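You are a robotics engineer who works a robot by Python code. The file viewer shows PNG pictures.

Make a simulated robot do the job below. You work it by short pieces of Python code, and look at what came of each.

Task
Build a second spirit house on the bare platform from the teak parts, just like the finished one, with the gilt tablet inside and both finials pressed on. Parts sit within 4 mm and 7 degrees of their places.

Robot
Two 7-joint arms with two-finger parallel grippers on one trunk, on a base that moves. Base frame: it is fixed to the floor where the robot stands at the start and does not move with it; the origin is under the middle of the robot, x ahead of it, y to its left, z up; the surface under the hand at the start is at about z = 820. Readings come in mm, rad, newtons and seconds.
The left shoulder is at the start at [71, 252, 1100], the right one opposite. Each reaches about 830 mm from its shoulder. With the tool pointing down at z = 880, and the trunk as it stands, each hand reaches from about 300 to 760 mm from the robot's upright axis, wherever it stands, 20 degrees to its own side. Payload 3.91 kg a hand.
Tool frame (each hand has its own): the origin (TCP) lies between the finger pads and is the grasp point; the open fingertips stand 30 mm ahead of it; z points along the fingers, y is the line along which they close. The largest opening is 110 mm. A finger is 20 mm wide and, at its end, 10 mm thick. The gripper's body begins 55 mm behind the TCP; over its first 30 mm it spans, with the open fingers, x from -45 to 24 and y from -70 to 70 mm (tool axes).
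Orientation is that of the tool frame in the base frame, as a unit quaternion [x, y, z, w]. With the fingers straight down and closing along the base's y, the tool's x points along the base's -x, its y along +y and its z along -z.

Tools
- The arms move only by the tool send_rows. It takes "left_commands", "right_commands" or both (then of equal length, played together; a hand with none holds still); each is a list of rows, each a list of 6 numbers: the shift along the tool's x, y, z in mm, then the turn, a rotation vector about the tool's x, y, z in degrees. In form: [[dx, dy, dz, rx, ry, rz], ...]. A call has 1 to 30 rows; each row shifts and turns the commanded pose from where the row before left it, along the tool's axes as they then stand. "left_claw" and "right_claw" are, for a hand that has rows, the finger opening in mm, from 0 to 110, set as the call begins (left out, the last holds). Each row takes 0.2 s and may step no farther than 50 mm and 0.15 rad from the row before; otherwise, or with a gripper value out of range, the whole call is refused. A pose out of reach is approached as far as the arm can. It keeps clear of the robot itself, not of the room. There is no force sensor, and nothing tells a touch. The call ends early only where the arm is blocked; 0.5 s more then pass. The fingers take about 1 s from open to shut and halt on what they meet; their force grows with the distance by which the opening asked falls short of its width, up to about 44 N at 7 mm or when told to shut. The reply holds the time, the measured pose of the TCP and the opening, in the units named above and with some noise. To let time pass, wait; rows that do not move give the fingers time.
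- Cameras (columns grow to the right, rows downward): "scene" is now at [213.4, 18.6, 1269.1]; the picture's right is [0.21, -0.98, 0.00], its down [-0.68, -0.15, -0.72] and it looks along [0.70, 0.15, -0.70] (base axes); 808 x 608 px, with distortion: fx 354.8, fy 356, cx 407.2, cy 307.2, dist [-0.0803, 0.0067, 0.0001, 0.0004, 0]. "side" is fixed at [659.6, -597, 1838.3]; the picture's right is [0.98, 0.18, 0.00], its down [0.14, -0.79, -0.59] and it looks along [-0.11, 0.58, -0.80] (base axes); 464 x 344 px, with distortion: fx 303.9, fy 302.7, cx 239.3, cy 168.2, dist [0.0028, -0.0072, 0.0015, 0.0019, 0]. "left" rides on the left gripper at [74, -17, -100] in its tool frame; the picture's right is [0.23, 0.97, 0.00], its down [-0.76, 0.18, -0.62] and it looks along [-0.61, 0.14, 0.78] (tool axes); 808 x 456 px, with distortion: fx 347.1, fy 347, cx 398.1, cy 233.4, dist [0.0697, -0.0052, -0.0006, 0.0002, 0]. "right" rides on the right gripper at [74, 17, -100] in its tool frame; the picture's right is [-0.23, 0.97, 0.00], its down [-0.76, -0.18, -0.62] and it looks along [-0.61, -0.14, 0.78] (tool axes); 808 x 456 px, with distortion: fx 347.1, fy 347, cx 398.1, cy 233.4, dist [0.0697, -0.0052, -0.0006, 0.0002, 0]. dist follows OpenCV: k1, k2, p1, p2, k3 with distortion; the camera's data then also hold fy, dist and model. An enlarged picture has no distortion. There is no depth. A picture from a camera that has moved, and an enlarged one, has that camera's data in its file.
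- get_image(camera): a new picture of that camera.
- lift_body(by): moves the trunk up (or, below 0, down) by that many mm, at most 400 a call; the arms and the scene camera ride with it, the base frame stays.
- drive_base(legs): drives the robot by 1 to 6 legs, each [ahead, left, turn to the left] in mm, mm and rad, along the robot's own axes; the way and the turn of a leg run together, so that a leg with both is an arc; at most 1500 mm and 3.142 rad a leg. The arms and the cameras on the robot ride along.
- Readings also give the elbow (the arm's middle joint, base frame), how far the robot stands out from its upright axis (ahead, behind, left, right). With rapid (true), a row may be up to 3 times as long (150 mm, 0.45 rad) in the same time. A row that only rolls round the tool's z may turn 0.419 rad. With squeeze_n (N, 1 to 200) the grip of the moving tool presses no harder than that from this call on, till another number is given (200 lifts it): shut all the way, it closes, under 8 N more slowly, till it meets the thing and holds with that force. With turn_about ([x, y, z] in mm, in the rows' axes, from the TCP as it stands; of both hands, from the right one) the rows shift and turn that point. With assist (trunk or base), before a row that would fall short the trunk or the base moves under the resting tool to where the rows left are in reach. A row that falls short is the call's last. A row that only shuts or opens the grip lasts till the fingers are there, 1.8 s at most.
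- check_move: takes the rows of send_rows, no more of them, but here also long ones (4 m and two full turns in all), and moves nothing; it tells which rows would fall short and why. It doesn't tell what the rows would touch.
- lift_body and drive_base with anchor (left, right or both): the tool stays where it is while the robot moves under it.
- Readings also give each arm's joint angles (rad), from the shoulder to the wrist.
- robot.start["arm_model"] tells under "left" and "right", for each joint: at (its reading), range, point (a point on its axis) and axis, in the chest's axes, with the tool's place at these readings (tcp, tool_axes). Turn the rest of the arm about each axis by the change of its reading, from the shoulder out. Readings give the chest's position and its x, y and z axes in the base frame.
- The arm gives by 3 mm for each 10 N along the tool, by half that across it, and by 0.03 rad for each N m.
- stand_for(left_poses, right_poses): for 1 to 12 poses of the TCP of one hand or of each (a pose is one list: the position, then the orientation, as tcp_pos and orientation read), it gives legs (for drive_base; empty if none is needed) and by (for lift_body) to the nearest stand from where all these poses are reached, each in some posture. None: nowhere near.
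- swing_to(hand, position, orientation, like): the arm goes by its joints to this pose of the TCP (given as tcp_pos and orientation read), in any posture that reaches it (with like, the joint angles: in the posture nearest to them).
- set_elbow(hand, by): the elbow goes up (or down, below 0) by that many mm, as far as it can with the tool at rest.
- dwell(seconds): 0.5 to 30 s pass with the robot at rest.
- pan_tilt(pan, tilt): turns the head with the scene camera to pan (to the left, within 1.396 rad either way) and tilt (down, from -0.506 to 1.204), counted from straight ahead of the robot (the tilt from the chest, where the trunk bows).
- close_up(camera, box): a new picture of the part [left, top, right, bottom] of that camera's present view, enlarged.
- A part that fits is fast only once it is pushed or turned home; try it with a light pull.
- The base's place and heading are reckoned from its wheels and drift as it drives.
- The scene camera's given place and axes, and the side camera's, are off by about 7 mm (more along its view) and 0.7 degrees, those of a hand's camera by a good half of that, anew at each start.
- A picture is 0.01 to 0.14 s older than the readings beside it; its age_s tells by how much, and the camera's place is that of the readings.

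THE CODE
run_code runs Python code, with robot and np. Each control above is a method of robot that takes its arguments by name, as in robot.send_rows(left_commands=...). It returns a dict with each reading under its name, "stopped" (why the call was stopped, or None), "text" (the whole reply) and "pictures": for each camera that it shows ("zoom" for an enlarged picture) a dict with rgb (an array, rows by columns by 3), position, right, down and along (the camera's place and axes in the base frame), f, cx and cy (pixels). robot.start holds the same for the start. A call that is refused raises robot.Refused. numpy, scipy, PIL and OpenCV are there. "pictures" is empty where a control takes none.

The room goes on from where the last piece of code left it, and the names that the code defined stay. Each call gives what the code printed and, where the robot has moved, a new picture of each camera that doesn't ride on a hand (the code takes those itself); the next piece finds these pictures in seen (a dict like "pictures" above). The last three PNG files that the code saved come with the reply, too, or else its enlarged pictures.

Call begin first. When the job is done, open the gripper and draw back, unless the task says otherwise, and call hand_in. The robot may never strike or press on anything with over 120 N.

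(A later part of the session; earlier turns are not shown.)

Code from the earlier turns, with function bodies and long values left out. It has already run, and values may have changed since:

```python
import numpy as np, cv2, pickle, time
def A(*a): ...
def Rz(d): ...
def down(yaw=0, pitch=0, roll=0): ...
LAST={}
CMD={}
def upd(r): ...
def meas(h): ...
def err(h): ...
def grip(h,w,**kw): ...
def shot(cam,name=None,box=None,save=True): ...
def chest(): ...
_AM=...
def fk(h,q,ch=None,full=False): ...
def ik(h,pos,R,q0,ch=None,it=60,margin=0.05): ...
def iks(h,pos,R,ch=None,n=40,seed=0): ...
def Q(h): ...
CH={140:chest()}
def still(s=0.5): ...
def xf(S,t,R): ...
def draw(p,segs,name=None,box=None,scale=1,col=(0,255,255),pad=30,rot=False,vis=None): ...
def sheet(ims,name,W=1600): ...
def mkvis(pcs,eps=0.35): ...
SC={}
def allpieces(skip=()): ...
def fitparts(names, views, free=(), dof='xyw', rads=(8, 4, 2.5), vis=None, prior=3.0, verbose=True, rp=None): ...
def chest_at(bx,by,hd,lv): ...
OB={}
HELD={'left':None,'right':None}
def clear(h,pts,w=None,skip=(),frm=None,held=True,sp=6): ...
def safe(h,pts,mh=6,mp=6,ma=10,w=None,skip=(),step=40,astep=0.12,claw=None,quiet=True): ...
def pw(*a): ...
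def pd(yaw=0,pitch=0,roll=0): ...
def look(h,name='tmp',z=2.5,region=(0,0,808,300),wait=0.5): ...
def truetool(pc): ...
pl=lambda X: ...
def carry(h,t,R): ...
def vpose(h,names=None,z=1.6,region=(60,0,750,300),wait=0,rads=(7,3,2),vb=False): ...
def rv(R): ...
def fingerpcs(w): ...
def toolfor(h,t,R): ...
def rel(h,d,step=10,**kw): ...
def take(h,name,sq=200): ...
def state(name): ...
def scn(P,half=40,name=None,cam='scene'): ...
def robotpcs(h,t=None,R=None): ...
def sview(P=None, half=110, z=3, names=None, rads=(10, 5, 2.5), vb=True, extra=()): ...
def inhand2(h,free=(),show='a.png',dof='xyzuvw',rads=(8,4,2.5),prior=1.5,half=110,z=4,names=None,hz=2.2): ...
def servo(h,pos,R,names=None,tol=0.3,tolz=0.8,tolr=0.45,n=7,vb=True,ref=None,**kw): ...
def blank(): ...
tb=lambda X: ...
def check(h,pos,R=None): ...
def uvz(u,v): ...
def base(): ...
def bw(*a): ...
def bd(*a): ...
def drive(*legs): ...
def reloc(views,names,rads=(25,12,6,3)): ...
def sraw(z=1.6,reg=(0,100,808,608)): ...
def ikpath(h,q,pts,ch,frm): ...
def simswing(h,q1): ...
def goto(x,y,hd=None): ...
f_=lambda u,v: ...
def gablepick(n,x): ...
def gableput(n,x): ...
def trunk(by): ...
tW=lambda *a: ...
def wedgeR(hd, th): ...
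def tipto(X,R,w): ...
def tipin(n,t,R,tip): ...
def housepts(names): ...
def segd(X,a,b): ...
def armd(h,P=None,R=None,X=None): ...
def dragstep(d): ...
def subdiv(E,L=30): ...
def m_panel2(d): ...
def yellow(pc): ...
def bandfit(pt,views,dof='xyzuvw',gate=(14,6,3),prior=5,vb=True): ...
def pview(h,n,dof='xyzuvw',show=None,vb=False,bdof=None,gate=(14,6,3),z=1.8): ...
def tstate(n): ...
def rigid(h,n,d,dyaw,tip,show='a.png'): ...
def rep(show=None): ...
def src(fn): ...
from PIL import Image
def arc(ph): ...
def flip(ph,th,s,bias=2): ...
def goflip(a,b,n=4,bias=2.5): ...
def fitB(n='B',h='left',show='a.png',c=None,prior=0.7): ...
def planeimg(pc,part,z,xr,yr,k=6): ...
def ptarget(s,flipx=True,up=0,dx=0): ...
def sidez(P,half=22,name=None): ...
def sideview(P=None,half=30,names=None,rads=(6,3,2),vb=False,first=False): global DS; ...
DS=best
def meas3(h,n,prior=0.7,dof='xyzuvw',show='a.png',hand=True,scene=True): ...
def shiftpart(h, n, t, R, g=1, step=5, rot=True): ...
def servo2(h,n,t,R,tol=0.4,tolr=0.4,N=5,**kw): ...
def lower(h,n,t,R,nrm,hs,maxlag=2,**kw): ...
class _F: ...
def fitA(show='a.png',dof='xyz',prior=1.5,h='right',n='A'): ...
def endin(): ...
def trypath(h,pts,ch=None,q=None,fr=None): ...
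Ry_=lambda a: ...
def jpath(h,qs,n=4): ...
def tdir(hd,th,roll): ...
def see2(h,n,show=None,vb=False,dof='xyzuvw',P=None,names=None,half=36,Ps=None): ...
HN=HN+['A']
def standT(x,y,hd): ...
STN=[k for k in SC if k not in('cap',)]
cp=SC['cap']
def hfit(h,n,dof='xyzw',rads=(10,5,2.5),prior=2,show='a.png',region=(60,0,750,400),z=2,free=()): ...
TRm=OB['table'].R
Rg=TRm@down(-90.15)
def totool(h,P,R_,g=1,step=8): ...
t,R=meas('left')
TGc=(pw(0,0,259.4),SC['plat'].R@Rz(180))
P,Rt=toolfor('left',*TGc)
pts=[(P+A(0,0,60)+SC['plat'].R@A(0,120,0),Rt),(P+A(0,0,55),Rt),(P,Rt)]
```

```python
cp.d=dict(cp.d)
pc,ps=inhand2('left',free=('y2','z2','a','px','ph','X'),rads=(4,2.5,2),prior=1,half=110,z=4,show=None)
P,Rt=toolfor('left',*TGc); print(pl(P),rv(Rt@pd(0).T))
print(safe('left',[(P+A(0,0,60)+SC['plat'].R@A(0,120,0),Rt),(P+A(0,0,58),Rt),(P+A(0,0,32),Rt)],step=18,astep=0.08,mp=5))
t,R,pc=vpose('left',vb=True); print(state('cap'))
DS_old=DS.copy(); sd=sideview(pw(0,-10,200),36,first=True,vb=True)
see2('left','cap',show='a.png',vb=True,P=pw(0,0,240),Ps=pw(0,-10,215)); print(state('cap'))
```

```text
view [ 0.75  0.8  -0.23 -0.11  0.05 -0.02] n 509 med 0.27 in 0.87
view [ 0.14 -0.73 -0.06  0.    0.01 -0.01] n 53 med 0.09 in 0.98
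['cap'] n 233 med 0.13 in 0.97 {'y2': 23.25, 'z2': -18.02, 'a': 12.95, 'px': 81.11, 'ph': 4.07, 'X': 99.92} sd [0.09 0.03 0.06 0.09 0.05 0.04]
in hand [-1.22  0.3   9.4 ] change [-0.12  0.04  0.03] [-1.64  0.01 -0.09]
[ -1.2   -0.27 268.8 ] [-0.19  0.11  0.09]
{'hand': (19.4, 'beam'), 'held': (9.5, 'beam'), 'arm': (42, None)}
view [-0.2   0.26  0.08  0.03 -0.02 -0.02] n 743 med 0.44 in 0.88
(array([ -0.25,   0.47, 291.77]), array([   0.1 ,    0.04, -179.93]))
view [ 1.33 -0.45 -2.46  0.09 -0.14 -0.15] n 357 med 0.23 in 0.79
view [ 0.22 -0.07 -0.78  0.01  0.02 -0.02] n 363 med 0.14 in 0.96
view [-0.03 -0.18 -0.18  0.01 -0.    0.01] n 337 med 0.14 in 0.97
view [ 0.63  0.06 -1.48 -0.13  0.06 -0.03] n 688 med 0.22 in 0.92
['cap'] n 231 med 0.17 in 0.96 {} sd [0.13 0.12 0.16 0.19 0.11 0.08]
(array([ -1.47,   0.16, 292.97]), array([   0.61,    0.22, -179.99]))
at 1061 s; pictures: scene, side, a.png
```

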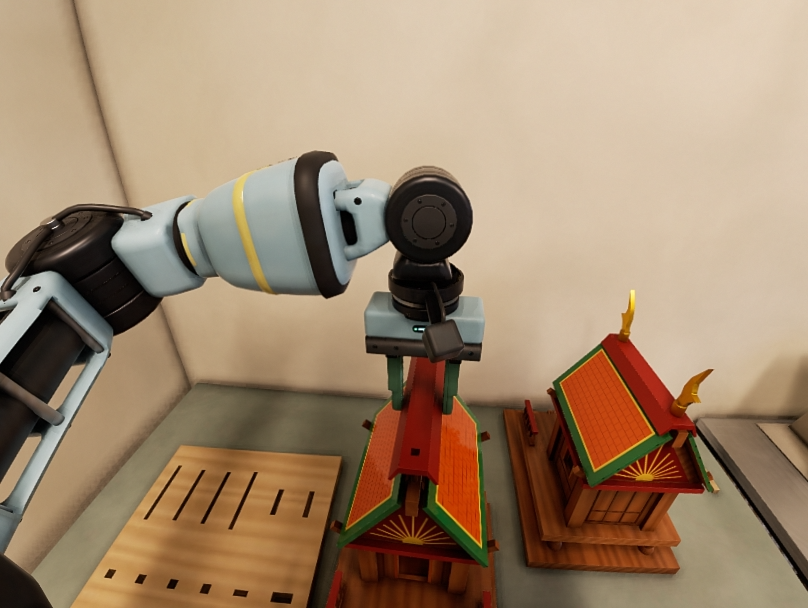

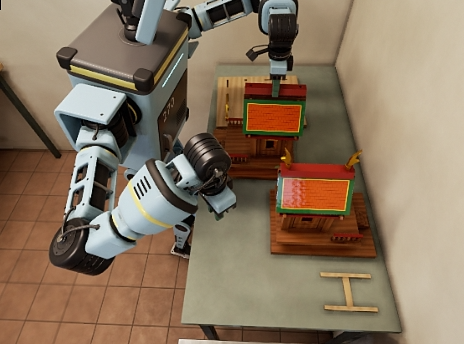

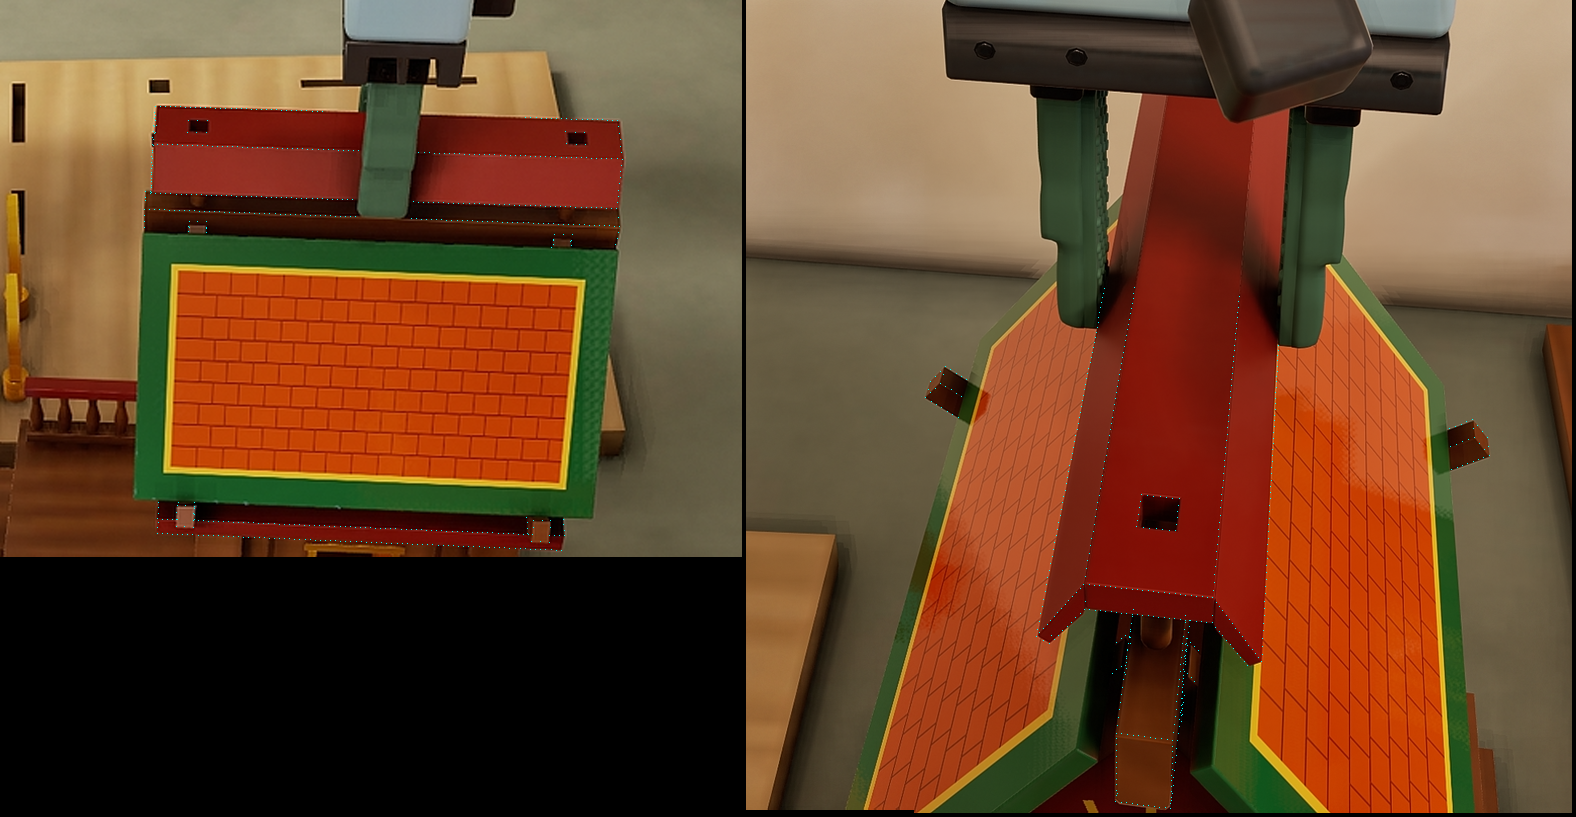

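```python
def views2(Ps,P,half=30,hs=80,names=None):
    names=names or [k for k in HN if k!='beam']
    return [sideview(Ps,half,names=names),sview(P,hs,5,names+['Mplat','MA','MB'],vb=False)]
for k in range(2):
    vs=views2(pw(0,-10,215),pw(-40,0,240)); vis=mkvis(allpieces()+robotpcs('left'))
    fitparts(['beam'],vs,[],'xyzw',(3,2),vis=vis,prior=0.7); fitparts(['cap'],vs,[],'xyzuvw',(3,2),vis=vis,prior=1); print(state('beam'),state('cap'))
bm=SC['beam']
pin=lambda s: np.array([[bm.t+bm.R@A(s*81+3.6*np.cos(a),3.6*np.sin(a),24),bm.t+bm.R@A(s*81+3.6*np.cos(a+0.5),3.6*np.sin(a+0.5),24)] for a in np.arange(0,6.28,0.5)])
E=np.concatenate([bm.edges(),pin(1),pin(-1)])
sheet([draw(vs[0],E,scale=1.8),draw(vs[1],np.concatenate([pin(-1),bm.edges()]),box='auto',pad=40)],'a.png')
```

```text
['beam'] n 92 med 0.16 in 0.90 {} sd [0.15 0.21 0.23 0.12]
['cap'] n 268 med 0.23 in 0.97 {} sd [0.13 0.11 0.15 0.19 0.11 0.08]
(array([ -0.05,  -0.04, 227.38]), array([  0.  ,   0.  , 179.86])) (array([ -1.38,   0.07, 292.95]), array([  0.65,   0.39, 179.95]))
['beam'] n 91 med 0.17 in 0.92 {} sd [0.15 0.21 0.23 0.12]
['cap'] n 256 med 0.23 in 0.98 {} sd [0.14 0.11 0.16 0.19 0.11 0.08]
(array([ -0.08,  -0.06, 227.41]), array([  0.  ,   0.  , 179.86])) (array([ -1.36,   0.13, 292.91]), array([  0.66,   0.39, 179.97]))
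at 1061 s; pictures: a.png
```

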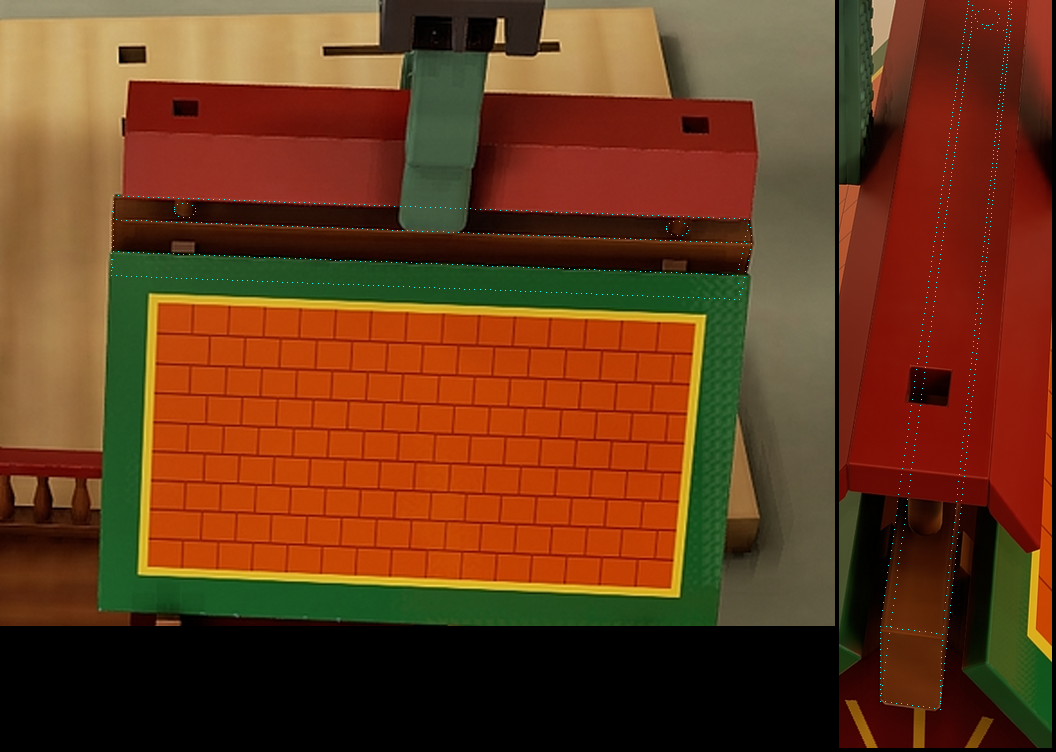

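```python
kw=dict(P=pw(-30,0,240),Ps=pw(0,-10,215),half=32); UP=A(0,0,1)
TGc=(pw(0,0,259.4),SC['plat'].R@Rz(179.93))
shiftpart('left','cap',TGc[0]+UP*26,TGc[1]); servo2('left','cap',TGc[0]+UP*26,TGc[1],tol=0.4,tolr=0.7,N=5,**kw)
e=(cp.t-TGc[0])@SC['plat'].R
if np.abs(e[:2]).max()<0.7: print(lower('left','cap',*TGc,UP,[23,20.5,18,15,10],maxlag=2.0,show='a.png',**kw))
```

```text
off [-0.46  0.64  0.73] tilt [ 0.25 -0.25 -0.02] 0.96
  off [-0.42  0.05  0.65] tilt [ 0.08 -0.24  0.05] 0.97
  off [ 0.62  0.15 -0.73] tilt [ 0.11 -0.12  0.07] 0.96
  off [ 0.27  0.02 -0.52] tilt [ 0.18 -0.15  0.09] 0.98
  off [-0.08 -0.04 -0.03] tilt [ 0.2  -0.17  0.08] 0.98
  z 23 off(part axes) [ 0.21 -0.4  23.97] lag 1.0 tilt [ 0.29 -0.27  0.01] 0.96 err [-0.57  2.05  1.28]
  z 20.5 off(part axes) [ 0.09 -0.09 20.88] lag 0.4 tilt [-0.   -0.22 -0.01] 0.96 err [-1.32  1.68  0.38]
  z 18 off(part axes) [ 0.11 -0.11 18.95] lag 0.9 tilt [ 0.13 -0.21  0.05] 0.97 err [-0.28  1.22  1.48]
  z 15 off(part axes) [ 0.08 -0.13 16.35] lag 1.3 tilt [ 0.11 -0.21  0.02] 0.98 err [-1.65  1.58  1.68]
  z 10 off(part axes) [-0.37 -0.11 10.78] lag 0.8 tilt [ 0.02 -0.25  0.01] 0.96 err [-1.31  1.95  1.58]
True
at 1067 s; pictures: scene, side, a.png
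```

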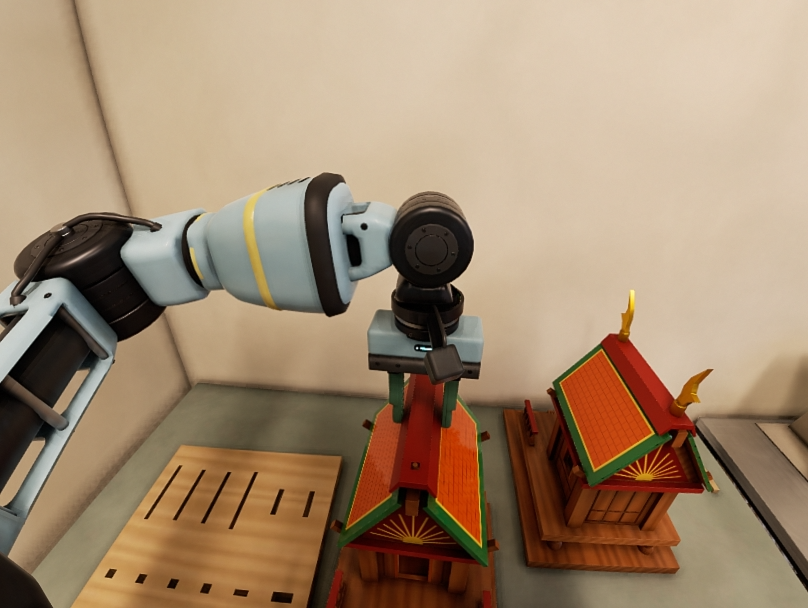

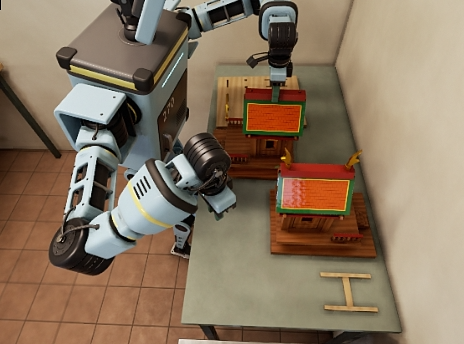

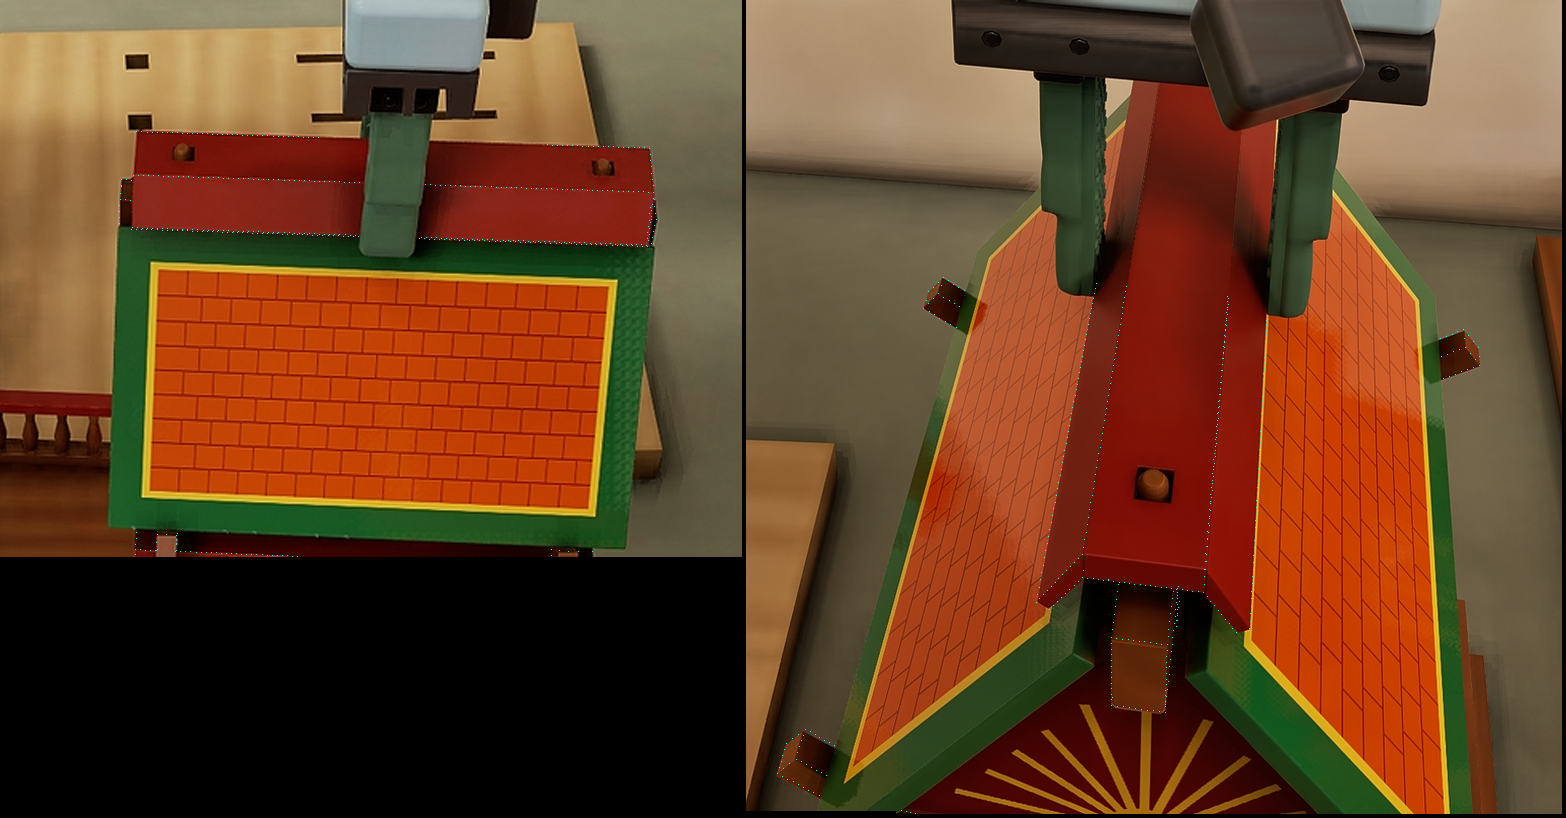

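```python
print(lower('left','cap',*TGc,UP,[5,1.5,0],maxlag=2.5,**kw))
grip('left',62); HELD['left']=None; still(0.5); rel('left',(0,0,12),step=4); rel('left',(0,0,50),step=15)
see2('left','cap',show='a.png',**kw); print(*state('cap')); LOOSE=set()
vs=views2(pw(0,-10,190),pw(-40,0,215),36,90); vis=mkvis(allpieces()+robotpcs('left'))
for n in('A','B'):
    fitparts([n],vs,[],'xyzuvw',(3,2),vis=vis,prior=0.5); print(n,*state(n))
```

```text
z 5 off(part axes) [-0.28  0.05  4.59] lag -0.4 tilt [ 0.14 -0.14  0.07] 0.95 err [-0.3   0.25  0.66]
  z 1.5 off(part axes) [ 0.85 -0.01  0.14] lag -1.4 tilt [ 0.12 -0.02  0.05] 0.95 err [-2.32  0.64  0.46]
  z 0 off(part axes) [-0.06  0.21 -0.26] lag -0.3 tilt [ 0.36 -0.31 -0.06] 0.96 err [-1.53  1.59  0.56]
True
left opening 61.9 err [-1.13  1.79  0.56] [0.   0.03 0.13] left joints allow a turn about the tool's z of: [4.538, -1.571]
[  0.03   0.28 258.81] [   0.3     0.12 -179.9 ]
['A'] n 823 med 0.14 in 0.95 {} sd [0.06 0.03 0.07 0.03 0.04 0.02]
A [ -0.15 -44.3  192.16] [54.8  -0.05 -0.03]
['B'] n 473 med 0.11 in 1.00 {} sd [0.15 0.09 0.24 0.04 0.05 0.03]
B [  0.12  44.49 191.77] [ 54.68   0.12 179.95]
at 1072 s; pictures: scene, side, a.png
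```

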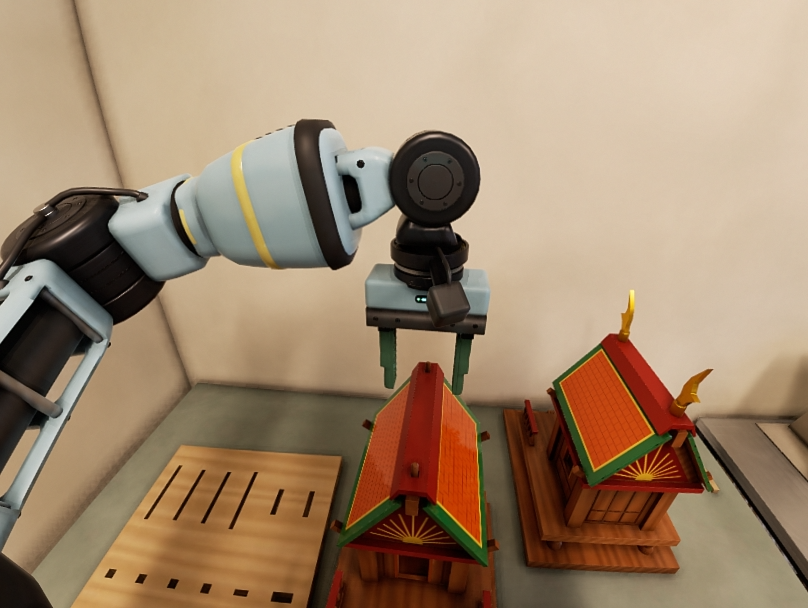

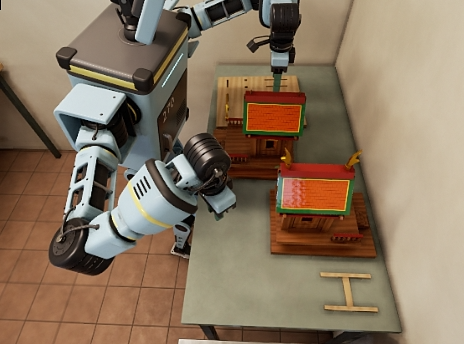

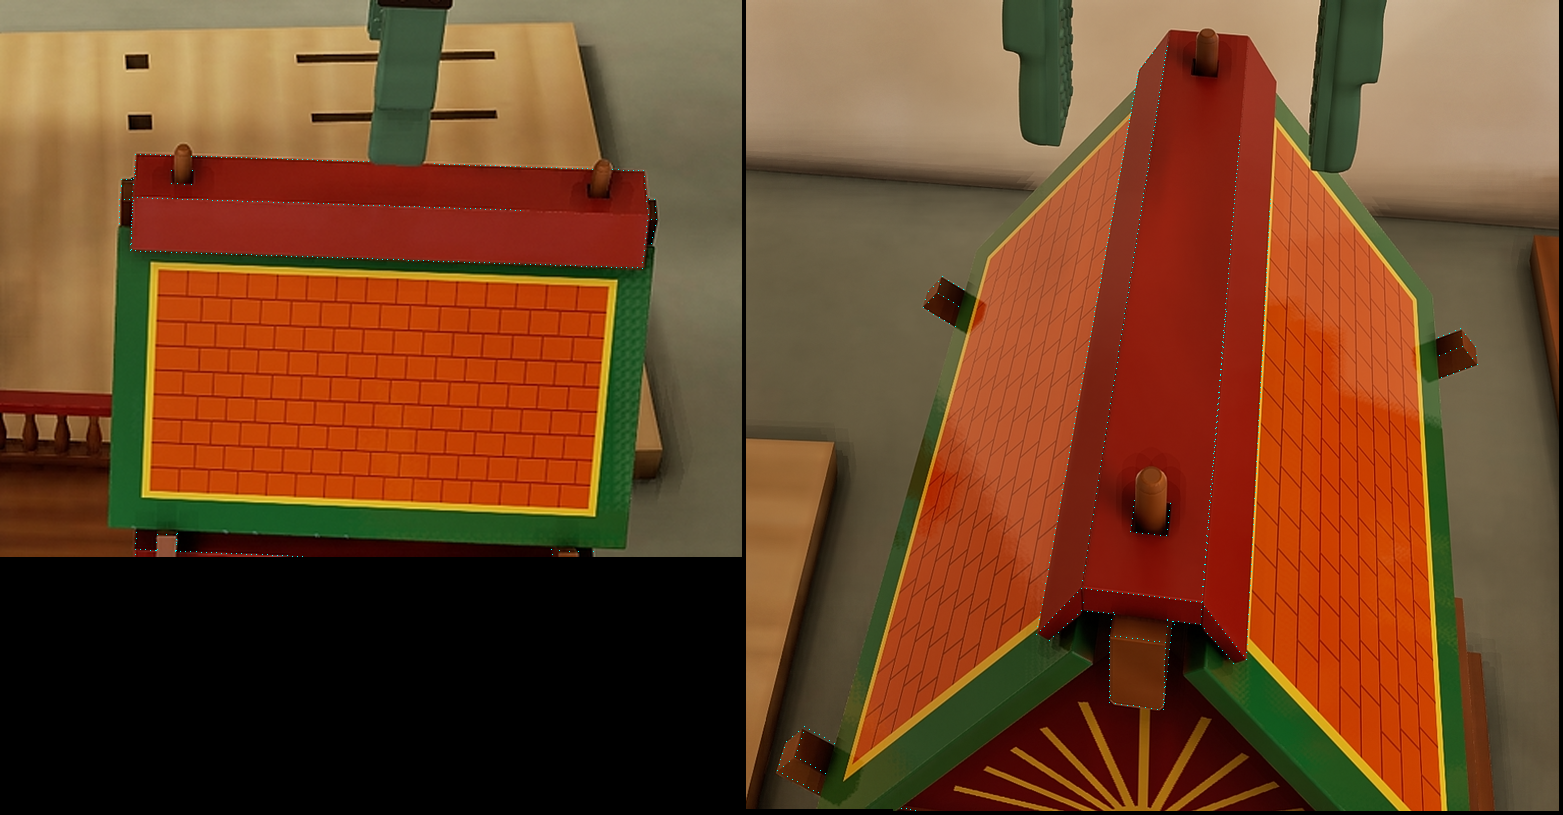

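```python
HN=HN+['cap']
print(CH); O,Rb=base(); cpos,cR=chest(); CH[140]=((cpos-O)@Rb-A(2.8,1.6,0),Rb.T@cR); print(CH[140])
for n in('F1','F2','MF1','MF2'): print(n,tstate(n))
F1,F2=SC['F1'],SC['F2']
def fingrip(f,side,lean=0):
    # side=+1: camera on the side away from the beak; -1: on the beak's side
    Rg=f.R@down(0 if side>0 else 180,lean); return f.t+f.R@A(2,0,19)-Rg@A(0,0,30),Rg
class _P: pass
fr_=_P(); fr_.t,fr_.R=pw(81,0,259),SC['plat'].R; ff_=_P(); ff_.t,ff_.R=pw(-81,0,259),SC['plat'].R@Rz(180)
for b in[(-152,-658,-12),(-200,-660,-5),(-230,-660,0),(-230,-720,0),(-200,-760,0),(-170,-800,0),(-260,-680,0)]:
    out=[]
    for f,sd_,lv,up in[(F1,1,70,0),(F2,1,70,0),(F1,-1,70,0),(F2,-1,70,0),(fr_,1,140,30),(ff_,-1,140,30)]:
        P_,R_=fingrip(f,sd_); o_=[a for a in iks('left',P_+A(0,0,up),R_,chest_at(*standT(*b),lv),n=12) if a[1][0]>0.5 and a[1][5]<0 and a[1][2]<0]
        out.append((round(float(o_[0][0]),2),round(float(o_[0][1][3]),2),int(tb(o_[0][2])[1])) if o_ else None)
    print(b,out)
blank()
```

```text
{140: (array([  -8.1,    0.2, 1255.1]), array([[ 0.99,  0.  ,  0.16],
       [ 0.  ,  1.  ,  0.  ],
       [-0.16,  0.  ,  0.99]])), 70: (array([  33.1,    0.1, 1182.5]), array([[ 0.92,  0.  ,  0.39],
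       [ 0.  ,  1.  , -0.  ],
       [-0.39,  0.  ,  0.92]])), 0: (array([  53.5,   -0.1, 1109.5]), array([[ 0.87,  0.  ,  0.5 ],
       [ 0.  ,  1.  ,  0.  ],
       [-0.5 ,  0.  ,  0.87]]))}
(array([  -9.21,   -1.62, 1255.2 ]), array([[ 0.99,  0.  ,  0.17],
       [-0.  ,  1.  , -0.  ],
       [-0.17,  0.  ,  0.99]]))
F1 (array([  90.13, -450.39,   22.1 ]), array([ 0.  ,  0.  , 92.96]))
F2 (array([  86.39, -380.56,   22.1 ]), array([ 0.  ,  0.  , 93.13]))
MF1 (array([ 297.37, -949.66,  337.3 ]), array([  0.  ,   0.  , 179.33]))
MF2 (array([ 463.15, -952.84,  337.6 ]), array([ 0.  ,  0.  , -0.67]))
(-152, -658, -12) [None, None, None, None, None, None]
(-200, -660, -5) [None, None, None, None, None, None]
(-230, -660, 0) [None, None, None, None, None, None]
(-230, -720, 0) [None, None, None, None, None, None]
(-200, -760, 0) [None, (0.08, 2.43, -172), None, None, None, None]
(-170, -800, 0) [None, None, None, None, None, None]
(-260, -680, 0) [None, None, None, None, None, None]
at 1072 s; pictures: a.png
```

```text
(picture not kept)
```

```python
def seeded(h,P_,R_,ch):
    best=None; m=_AM[h]['rg']
    for q7 in(-2,0,2):
        for s0 in([2.1,0.6,-1.5,1.8,1.8,-1.7],[1.2,1.1,-0.8,2.2,1.7,-1.6]):
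            q,e=ik(h,P_,R_,np.r_[s0,q7],ch,it=80,margin=0.03)
            if e==0:
                mg=np.min(np.minimum(q-m[:,0],m[:,1]-q))
                if best is None or mg>best[0]: best=(mg,q,fk(h,q,ch,True)[2][3])
    return best
for b in[(-152,-658,-12),(-200,-660,-5),(-230,-660,0),(-230,-720,0),(-200,-760,0),(-260,-680,0),(-290,-690,0)]:
    out=[]
    for f,sd_,lv,up in[(F1,1,70,0),(F2,1,70,0),(F1,-1,70,0),(F2,-1,70,0),(F1,1,140,0),(F2,-1,140,0),(fr_,1,140,30),(ff_,-1,140,30)]:
        P_,R_=fingrip(f,sd_); o_=seeded('left',P_+A(0,0,up),R_,chest_at(*standT(*b),lv))
        out.append((round(float(o_[0]),2),round(float(o_[1][3]),2),round(float(o_[1][6]),1),int(tb(o_[2])[1])) if o_ else None)
    print(b,out)
blank()
```

```text
(-152, -658, -12) [None, None, None, None, None, None, (0.28, 1.38, 1.2, -374), (0.39, 1.99, 1.7, -333)]
(-200, -660, -5) [None, None, None, None, (0.12, 2.33, 2.9, -162), (0.17, 2.35, -0.4, -112), (0.25, 0.92, 0.9, -427), (0.36, 1.73, 1.4, -340)]
(-230, -660, 0) [(0.08, 2.42, 2.9, -169), (0.08, 2.43, 2.8, -112), (0.1, 2.42, -0.2, -158), (0.08, 2.43, -0.4, -109), (0.26, 2.17, 2.7, -182), (0.33, 2.19, -0.5, -129), None, (0.34, 1.53, 1.3, -354)]
(-230, -720, 0) [(0.09, 2.42, 2.8, -180), (0.12, 2.39, 2.6, -144), (0.09, 2.42, -0.3, -176), (0.12, 2.39, -0.6, -144), (0.34, 2.18, 2.6, -200), (0.36, 2.15, -0.6, -163), (0.22, 0.63, 0.6, -492), (0.32, 1.65, 1.2, -360)]
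(-200, -760, 0) [None, (0.08, 2.43, 2.5, -172), None, (0.08, 2.43, -0.6, -172), (0.26, 2.25, 2.6, -208), (0.32, 2.19, -0.7, -185), (0.24, 1.01, 0.7, -455), (0.32, 1.83, 1.3, -356)]
(-260, -680, 0) [(0.17, 2.32, 2.8, -179), (0.19, 2.33, 2.7, -130), (0.19, 2.32, -0.3, -172), (0.19, 2.33, -0.5, -129), (0.33, 2.08, 2.7, -197), (0.43, 2.08, -0.6, -150), None, (0.32, 1.45, 1.2, -368)]
(-290, -690, 0) [(0.24, 2.22, 2.8, -184), (0.3, 2.22, 2.6, -146), (0.29, 2.22, -0.3, -171), (0.3, 2.22, -0.6, -144), (0.38, 1.97, 2.6, -203), (0.54, 1.97, -0.5, -162), None, (0.3, 1.33, 1.1, -384)]
at 1072 s; pictures: a.png
```

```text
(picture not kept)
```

```python
print(safe('left',[(tW(270,-560,420),pd(0)),(tW(230,-450,400),pd(10))],claw=30),tb(np.array(LAST['left_elbow'])))
Pr,Rr=CMD['right']; print(safe('right',[(Pr+TRm@A(-40,-10,0),Rr)]),tb(meas('right')[0]),tb(np.array(LAST['right_elbow'])))
bx,by,bh=standT(-200,-760,0); goto(bx,by,bh); upd(robot.pan_tilt(pan=0.45,tilt=0.65))
STN=[k for k in SC]; reloc([sraw(),look('left')],STN); TRm=OB['table'].R
print(tb(base()[0]),tb(meas('left')[0]),tb(np.array(LAST['left_elbow'])),tb(meas('right')[0]),Q('left')); blank()
```

```text
{'hand': (34.1, 'cap'), 'held': (99, None), 'arm': (42, None)} [ 127.92 -172.36  500.35]
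{'hand': (40, None), 'held': (99, None), 'arm': (42, None)} [   74.37 -1118.52   378.45] [ -176.07 -1243.46   437.45]
drive None  [174.4, 43.4, -0.067] table frame [-200.57 -761.27 -821.85] [166.2, 45.5, 1254.2]
drive None  [173.4, 45.8, 0.14] table frame [-201.23 -758.76 -821.85] [166.1, 44.4, 1252.9]
reloc [-1.38 -0.21  0.62  0.04] n 3211 med 0.88
reloc [ 0.19 -0.17 -0.23  0.01] n 3237 med 0.56
reloc [ 0.06 -0.08 -0.09  0.01] n 3243 med 0.45
reloc [ 0.   -0.01  0.02  0.  ] n 3128 med 0.41
[-200.05 -757.98 -822.17] [ 129.92 -474.57  401.83] [ -22.45 -223.98  503.13] [  115.81 -1164.     377.63] [ 2.15  1.09 -1.49  2.15  1.97 -1.83  1.46]
at 1080 s; pictures: scene, side, a.png
```

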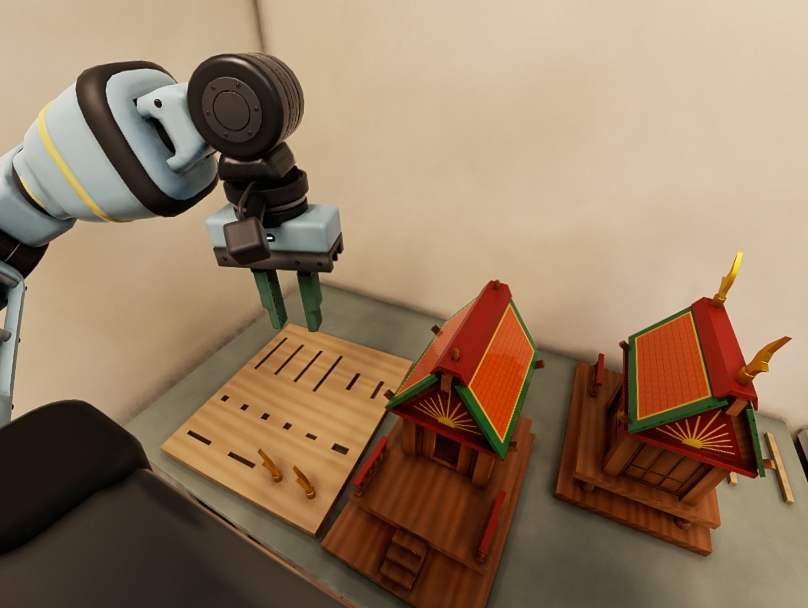

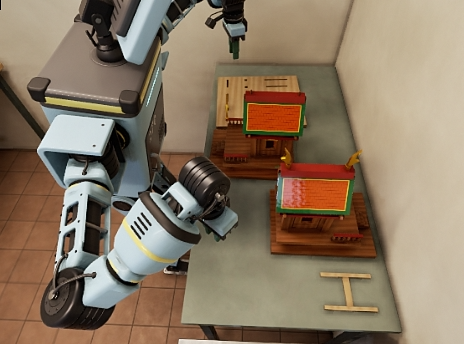

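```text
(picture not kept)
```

```python
Pg,Rg=fingrip(F2,1)
pts=[(tW(105,-420,300),TRm@down(50)),(Pg+A(0,0,110),Rg),(Pg+A(0,0,70),Rg)]
for o_ in trypath('left',pts+[(Pg,Rg)]): print('  ',o_)
print(safe('left',pts,claw=34),Q('left'),tb(np.array(LAST['left_elbow'])))
TN=['tray','plat','R1','R2','P1','P2','P3','P4']
t,R,pc=vpose('left',[k for k in SC if k not in('F1','F2')],vb=True)
ps=sview(F2.t+A(0,0,30),60,6,TN); vis=mkvis(allpieces()+[xf(q,t,R) for q in fingerpcs(34)])
for n in('F1','F2'):
    fitparts([n],[pc,ps],[],'xyw',(6,3,2),vis=vis,prior=2); print(tstate(n))
E=np.concatenate([F1.edges(),F2.edges()]); sheet([draw(pc,E,box='auto',vis=vis,rot=True,pad=80,scale=1.5),draw(ps,E,box='auto',vis=vis,pad=60)],'a.png')
```

```text
([2.01, 1.36, -1.63, 2.32, 1.75, -1.68, 1.84], [-93.0, -187.0, 451.0])
   ([1.79, 1.52, -1.82, 2.33, 1.43, -1.42, 2.45], [-141.0, -175.0, 422.0])
   ([1.71, 1.49, -1.89, 2.3, 1.33, -1.31, 2.47], [-132.0, -177.0, 416.0])
   ([1.58, 1.4, -1.99, 2.2, 1.18, -1.13, 2.52], [-107.0, -183.0, 402.0])
{'hand': (13.6, 'F2'), 'held': (99, None), 'arm': (42, None)} [ 1.61  1.48 -1.8   2.29  1.32 -1.32  2.48] [-128.05 -178.46  413.63]
view [-0.14  0.28  0.3   0.07  0.05 -0.07] n 100 med 0.28 in 0.94
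view [ 0.03 -1.28 -1.36  0.02  0.05  0.  ] n 93 med 0.23 in 0.95
['F1'] n 120 med 0.15 in 0.94 {} sd [0.06 0.06 0.3 ]
(array([  89.93, -450.63,   22.1 ]), array([ 0.  ,  0.  , 92.88]))
['F2'] n 131 med 0.23 in 0.84 {} sd [0.04 0.11 0.22]
(array([  86.29, -380.53,   22.1 ]), array([ 0.  ,  0.  , 92.89]))
at 1084 s; pictures: scene, side, a.png
```

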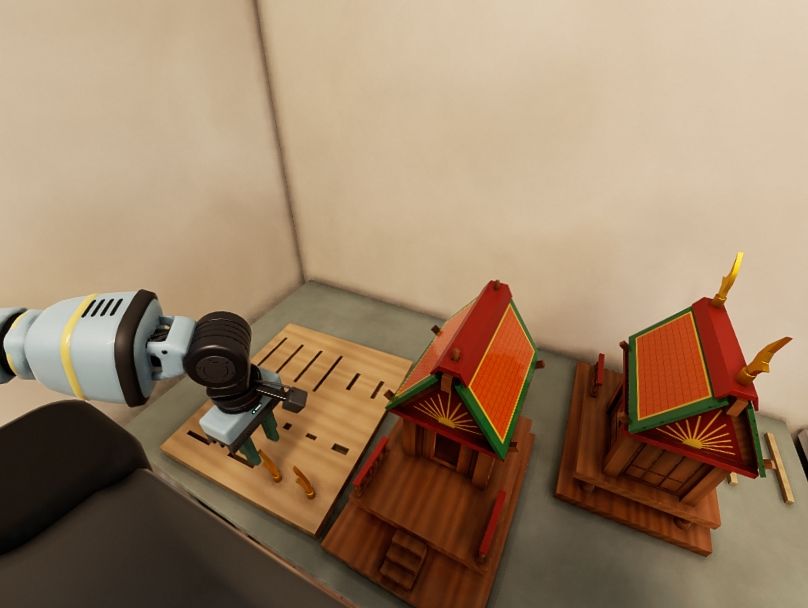

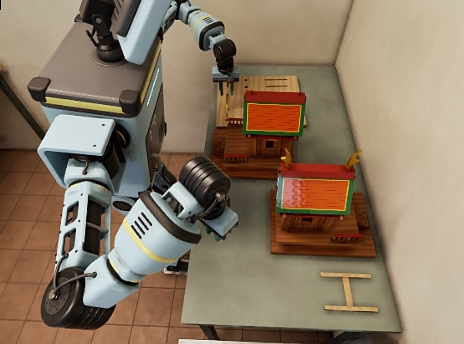

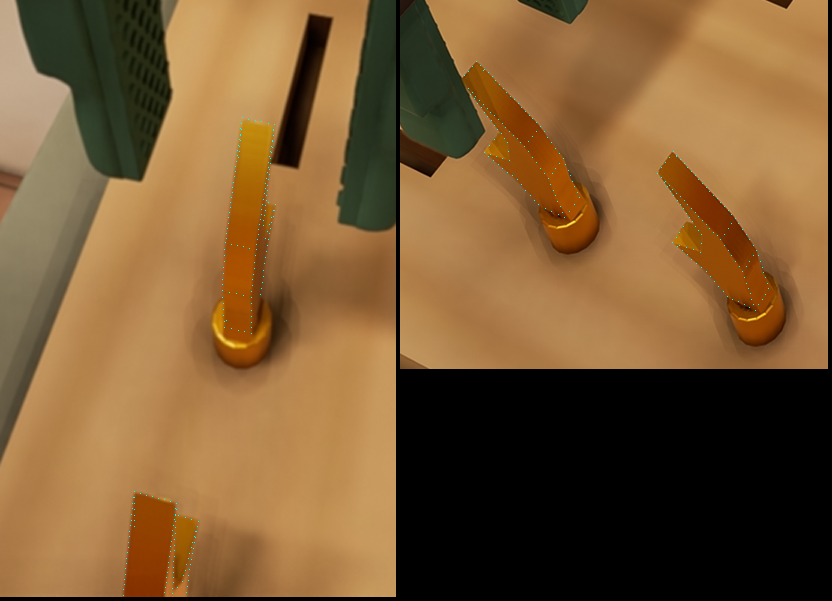

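```python
NM=[k for k in SC if k not in()]
Pg,Rg=fingrip(F2,1); Pg=Pg+A(0,0,0.8)
servo('left',Pg+A(0,0,60),Rg,NM,tol=0.7,tolz=2,n=3); rel('left',(0,0,-45),step=12); servo('left',Pg+A(0,0,15),Rg,NM,tol=0.6,tolz=1.5,n=3); rel('left',(0,0,-15),step=6)
t,R,pc=servo('left',Pg,Rg,NM,tol=0.35,tolz=0.8,n=5); print((F2.t-t)@R)
grip('left',14,squeeze_n=10); grip('left',0,squeeze_n=10); take('left','F2')
z=shot('left',box=[280,130,520,290]); Image.fromarray(z['rgb']).rotate(180).save('a.png')
```

```text
servo 3 left over [ 0.48  0.93 -0.28] [-0.07  0.07  0.25]
servo 2 left over [-0.47 -0.28 -0.85] [ 0.33  0.31 -0.19]
servo 1 left over [-0.33 -0.09 -0.31] [-0.12 -0.01 -0.17]
[ 2.08  0.35 50.11]
left opening 16.1 err [ 2.12 -3.38 -0.16] [ 0.21 -0.29  0.18] left joints allow a turn about the tool's z of: [5.585, -0.349]
left opening 7.0 err [ 2.12 -3.38 -0.16] [ 0.21 -0.29  0.18] left joints allow a turn about the tool's z of: [5.585, -0.349]
opening 7.0 grip [ 1.54 -0.11 50.3 ] [   0.4  -179.79    0.11]
at 1093 s; pictures: scene, side, a.png
```

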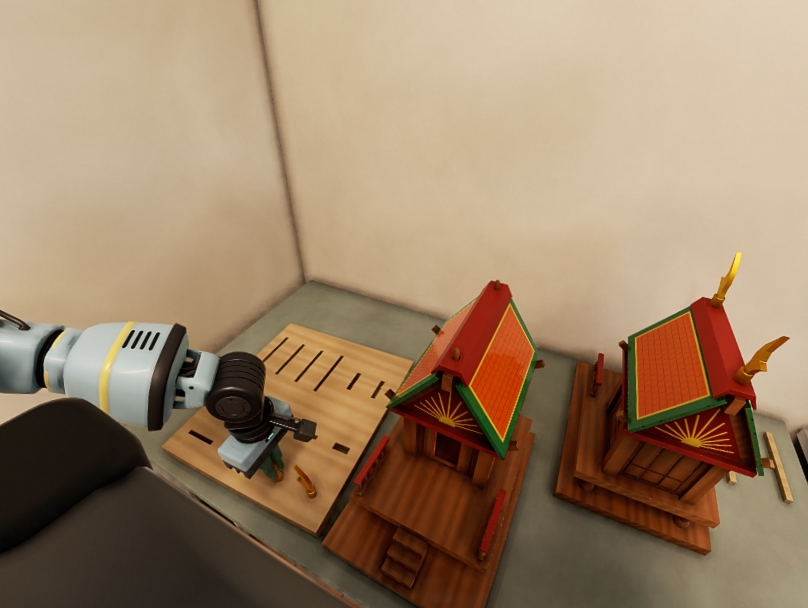

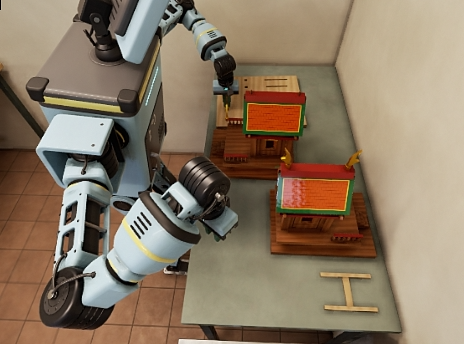

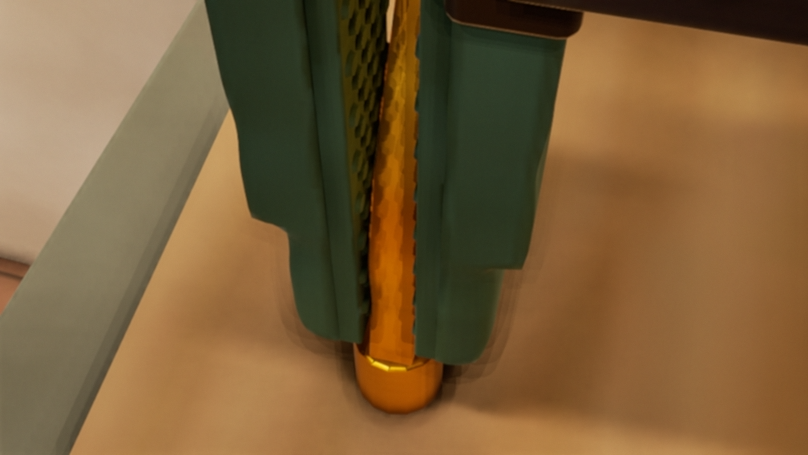

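```python
rel('left',(0,0,10),step=3); t,R,pc=vpose('left'); print(err('left'),tstate('F2')); rel('left',(0,0,20),step=5); rel('left',(0,0,80),step=20)
z1=scn(tW(86,-380,40),35); 
TGf=(pw(81,0,259.0),SC['plat'].R); P,Rt=toolfor('left',*TGf)
pts=[(tW(130,-420,330),TRm@down(50)),(P+A(0,0,45)+SC['plat'].R@A(-90,130,0),Rt),(P+A(0,0,40),Rt)]
for o_ in trypath('left',pts+[(P,Rt)]): print('  ',o_)
print(safe('left',pts[:2],step=25,astep=0.1),Q('left'))
upd(robot.pan_tilt(pan=0.35,tilt=0.5)); t,R,pc=vpose('left'); z2=scn(F2.t+A(0,0,25),24)
sheet([Image.fromarray(z1['rgb']),Image.fromarray(z2['rgb'])] if False else [z1['rgb'],z2['rgb']],'a.png')
```

```text
(array([ 0.62, -1.88, -2.76]), array([ 0.14, -0.37,  0.18])) (array([  86.01, -379.58,   32.75]), array([-0.05, -0.01, 92.9 ]))
   ([1.95, 1.29, -1.5, 2.21, 1.78, -1.75, 1.81], [-71.0, -194.0, 459.0])
   ([2.03, 0.72, -1.43, 1.56, 1.8, -1.91, 0.87], [68.0, -308.0, 514.0])
   ([2.02, 0.23, -1.48, 0.98, 1.72, -1.85, 0.76], [128.0, -459.0, 527.0])
   ([1.96, 0.27, -1.49, 1.07, 1.7, -1.79, 0.8], [132.0, -447.0, 506.0])
{'hand': (40, None), 'held': (40, None), 'arm': (42, None)} [ 2.14  0.73 -1.57  1.56  1.87 -1.83  0.85]
at 1102 s; pictures: scene, side, a.png
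```

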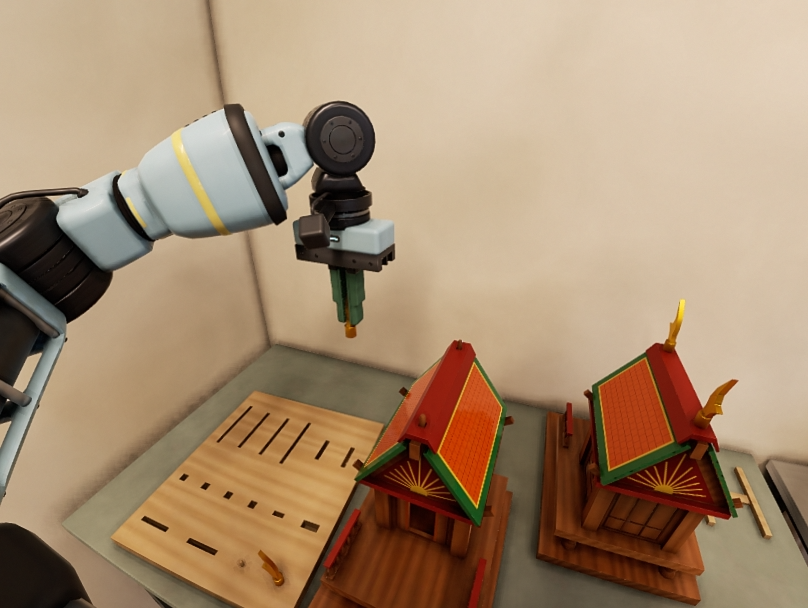

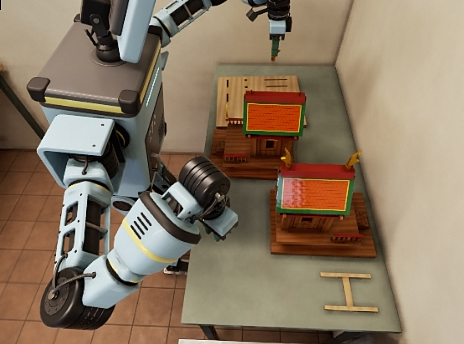

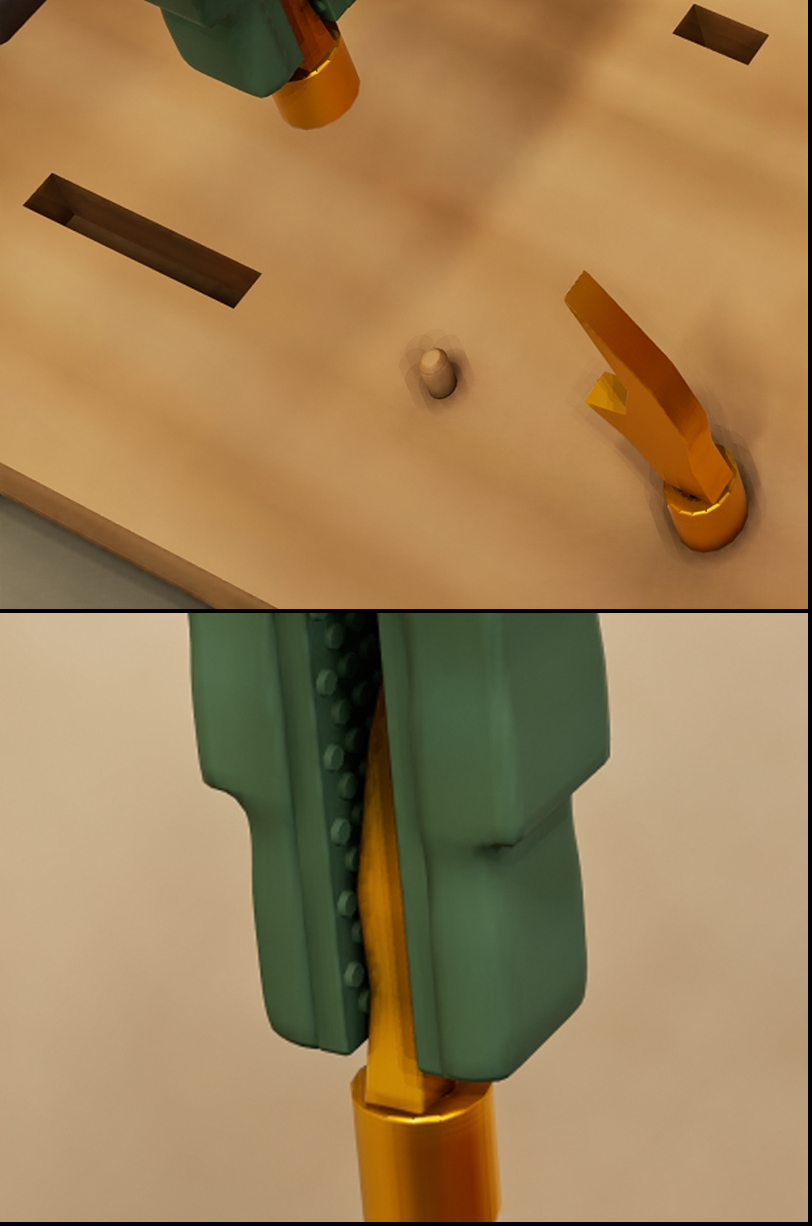

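```python
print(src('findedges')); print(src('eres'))
print(safe('left',[(P+A(0,0,45),Rt),(P+A(0,0,26),Rt)],step=15,astep=0.1),Q('left'))
t,R,pc=vpose('left',vb=True); print(state('F2'))
sd=sideview(pw(60,-10,240),28,first=True,vb=True); ps=sview(pw(81,0,262),52,6,HN)
Image.fromarray(sd['rgb']).resize((928,696),Image.BICUBIC).save('b.png'); Image.fromarray(ps['rgb']).save('a.png')
```

```text
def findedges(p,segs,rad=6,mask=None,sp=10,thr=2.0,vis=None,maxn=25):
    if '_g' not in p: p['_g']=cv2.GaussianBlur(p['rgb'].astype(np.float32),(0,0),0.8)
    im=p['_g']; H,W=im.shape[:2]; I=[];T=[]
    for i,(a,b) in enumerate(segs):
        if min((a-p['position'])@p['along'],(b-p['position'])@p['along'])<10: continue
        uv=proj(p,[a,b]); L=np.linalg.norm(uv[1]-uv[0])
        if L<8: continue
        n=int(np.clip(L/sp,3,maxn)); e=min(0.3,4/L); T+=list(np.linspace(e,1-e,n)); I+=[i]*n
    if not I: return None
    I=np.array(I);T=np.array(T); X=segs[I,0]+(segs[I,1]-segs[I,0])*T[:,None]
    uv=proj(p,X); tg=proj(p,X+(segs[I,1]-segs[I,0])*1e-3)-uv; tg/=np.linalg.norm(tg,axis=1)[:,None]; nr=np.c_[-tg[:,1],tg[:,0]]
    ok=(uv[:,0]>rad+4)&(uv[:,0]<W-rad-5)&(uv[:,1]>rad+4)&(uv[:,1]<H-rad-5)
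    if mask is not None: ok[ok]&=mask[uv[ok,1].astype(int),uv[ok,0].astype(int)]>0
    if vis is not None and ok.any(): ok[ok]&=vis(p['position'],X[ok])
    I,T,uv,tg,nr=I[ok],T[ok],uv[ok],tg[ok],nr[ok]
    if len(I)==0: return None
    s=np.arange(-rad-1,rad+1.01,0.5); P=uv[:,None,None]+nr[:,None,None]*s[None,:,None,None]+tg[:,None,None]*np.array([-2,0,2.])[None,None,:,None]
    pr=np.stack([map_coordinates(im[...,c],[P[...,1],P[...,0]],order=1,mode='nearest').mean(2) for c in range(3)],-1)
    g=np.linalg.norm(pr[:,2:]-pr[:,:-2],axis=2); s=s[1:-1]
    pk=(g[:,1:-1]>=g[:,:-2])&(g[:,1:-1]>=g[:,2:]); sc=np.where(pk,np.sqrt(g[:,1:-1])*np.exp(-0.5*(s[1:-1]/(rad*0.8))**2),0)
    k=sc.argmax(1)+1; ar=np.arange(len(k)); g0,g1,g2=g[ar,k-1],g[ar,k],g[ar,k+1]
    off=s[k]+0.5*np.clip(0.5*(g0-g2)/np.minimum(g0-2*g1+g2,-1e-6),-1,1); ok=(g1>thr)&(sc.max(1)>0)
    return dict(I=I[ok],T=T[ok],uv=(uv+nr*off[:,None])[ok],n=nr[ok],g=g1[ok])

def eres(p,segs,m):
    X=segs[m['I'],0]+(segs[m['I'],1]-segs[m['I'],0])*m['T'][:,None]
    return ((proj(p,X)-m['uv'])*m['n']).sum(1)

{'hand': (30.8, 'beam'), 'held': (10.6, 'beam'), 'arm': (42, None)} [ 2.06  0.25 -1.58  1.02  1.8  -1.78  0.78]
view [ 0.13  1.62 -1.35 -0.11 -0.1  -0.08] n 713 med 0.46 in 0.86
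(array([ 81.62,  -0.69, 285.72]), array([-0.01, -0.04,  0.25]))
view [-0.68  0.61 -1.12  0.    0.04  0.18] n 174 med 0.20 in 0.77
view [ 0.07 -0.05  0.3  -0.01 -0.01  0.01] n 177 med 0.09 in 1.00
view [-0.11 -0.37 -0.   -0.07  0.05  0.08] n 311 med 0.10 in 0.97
at 1105 s; pictures: scene, side, b.png, a.png
```

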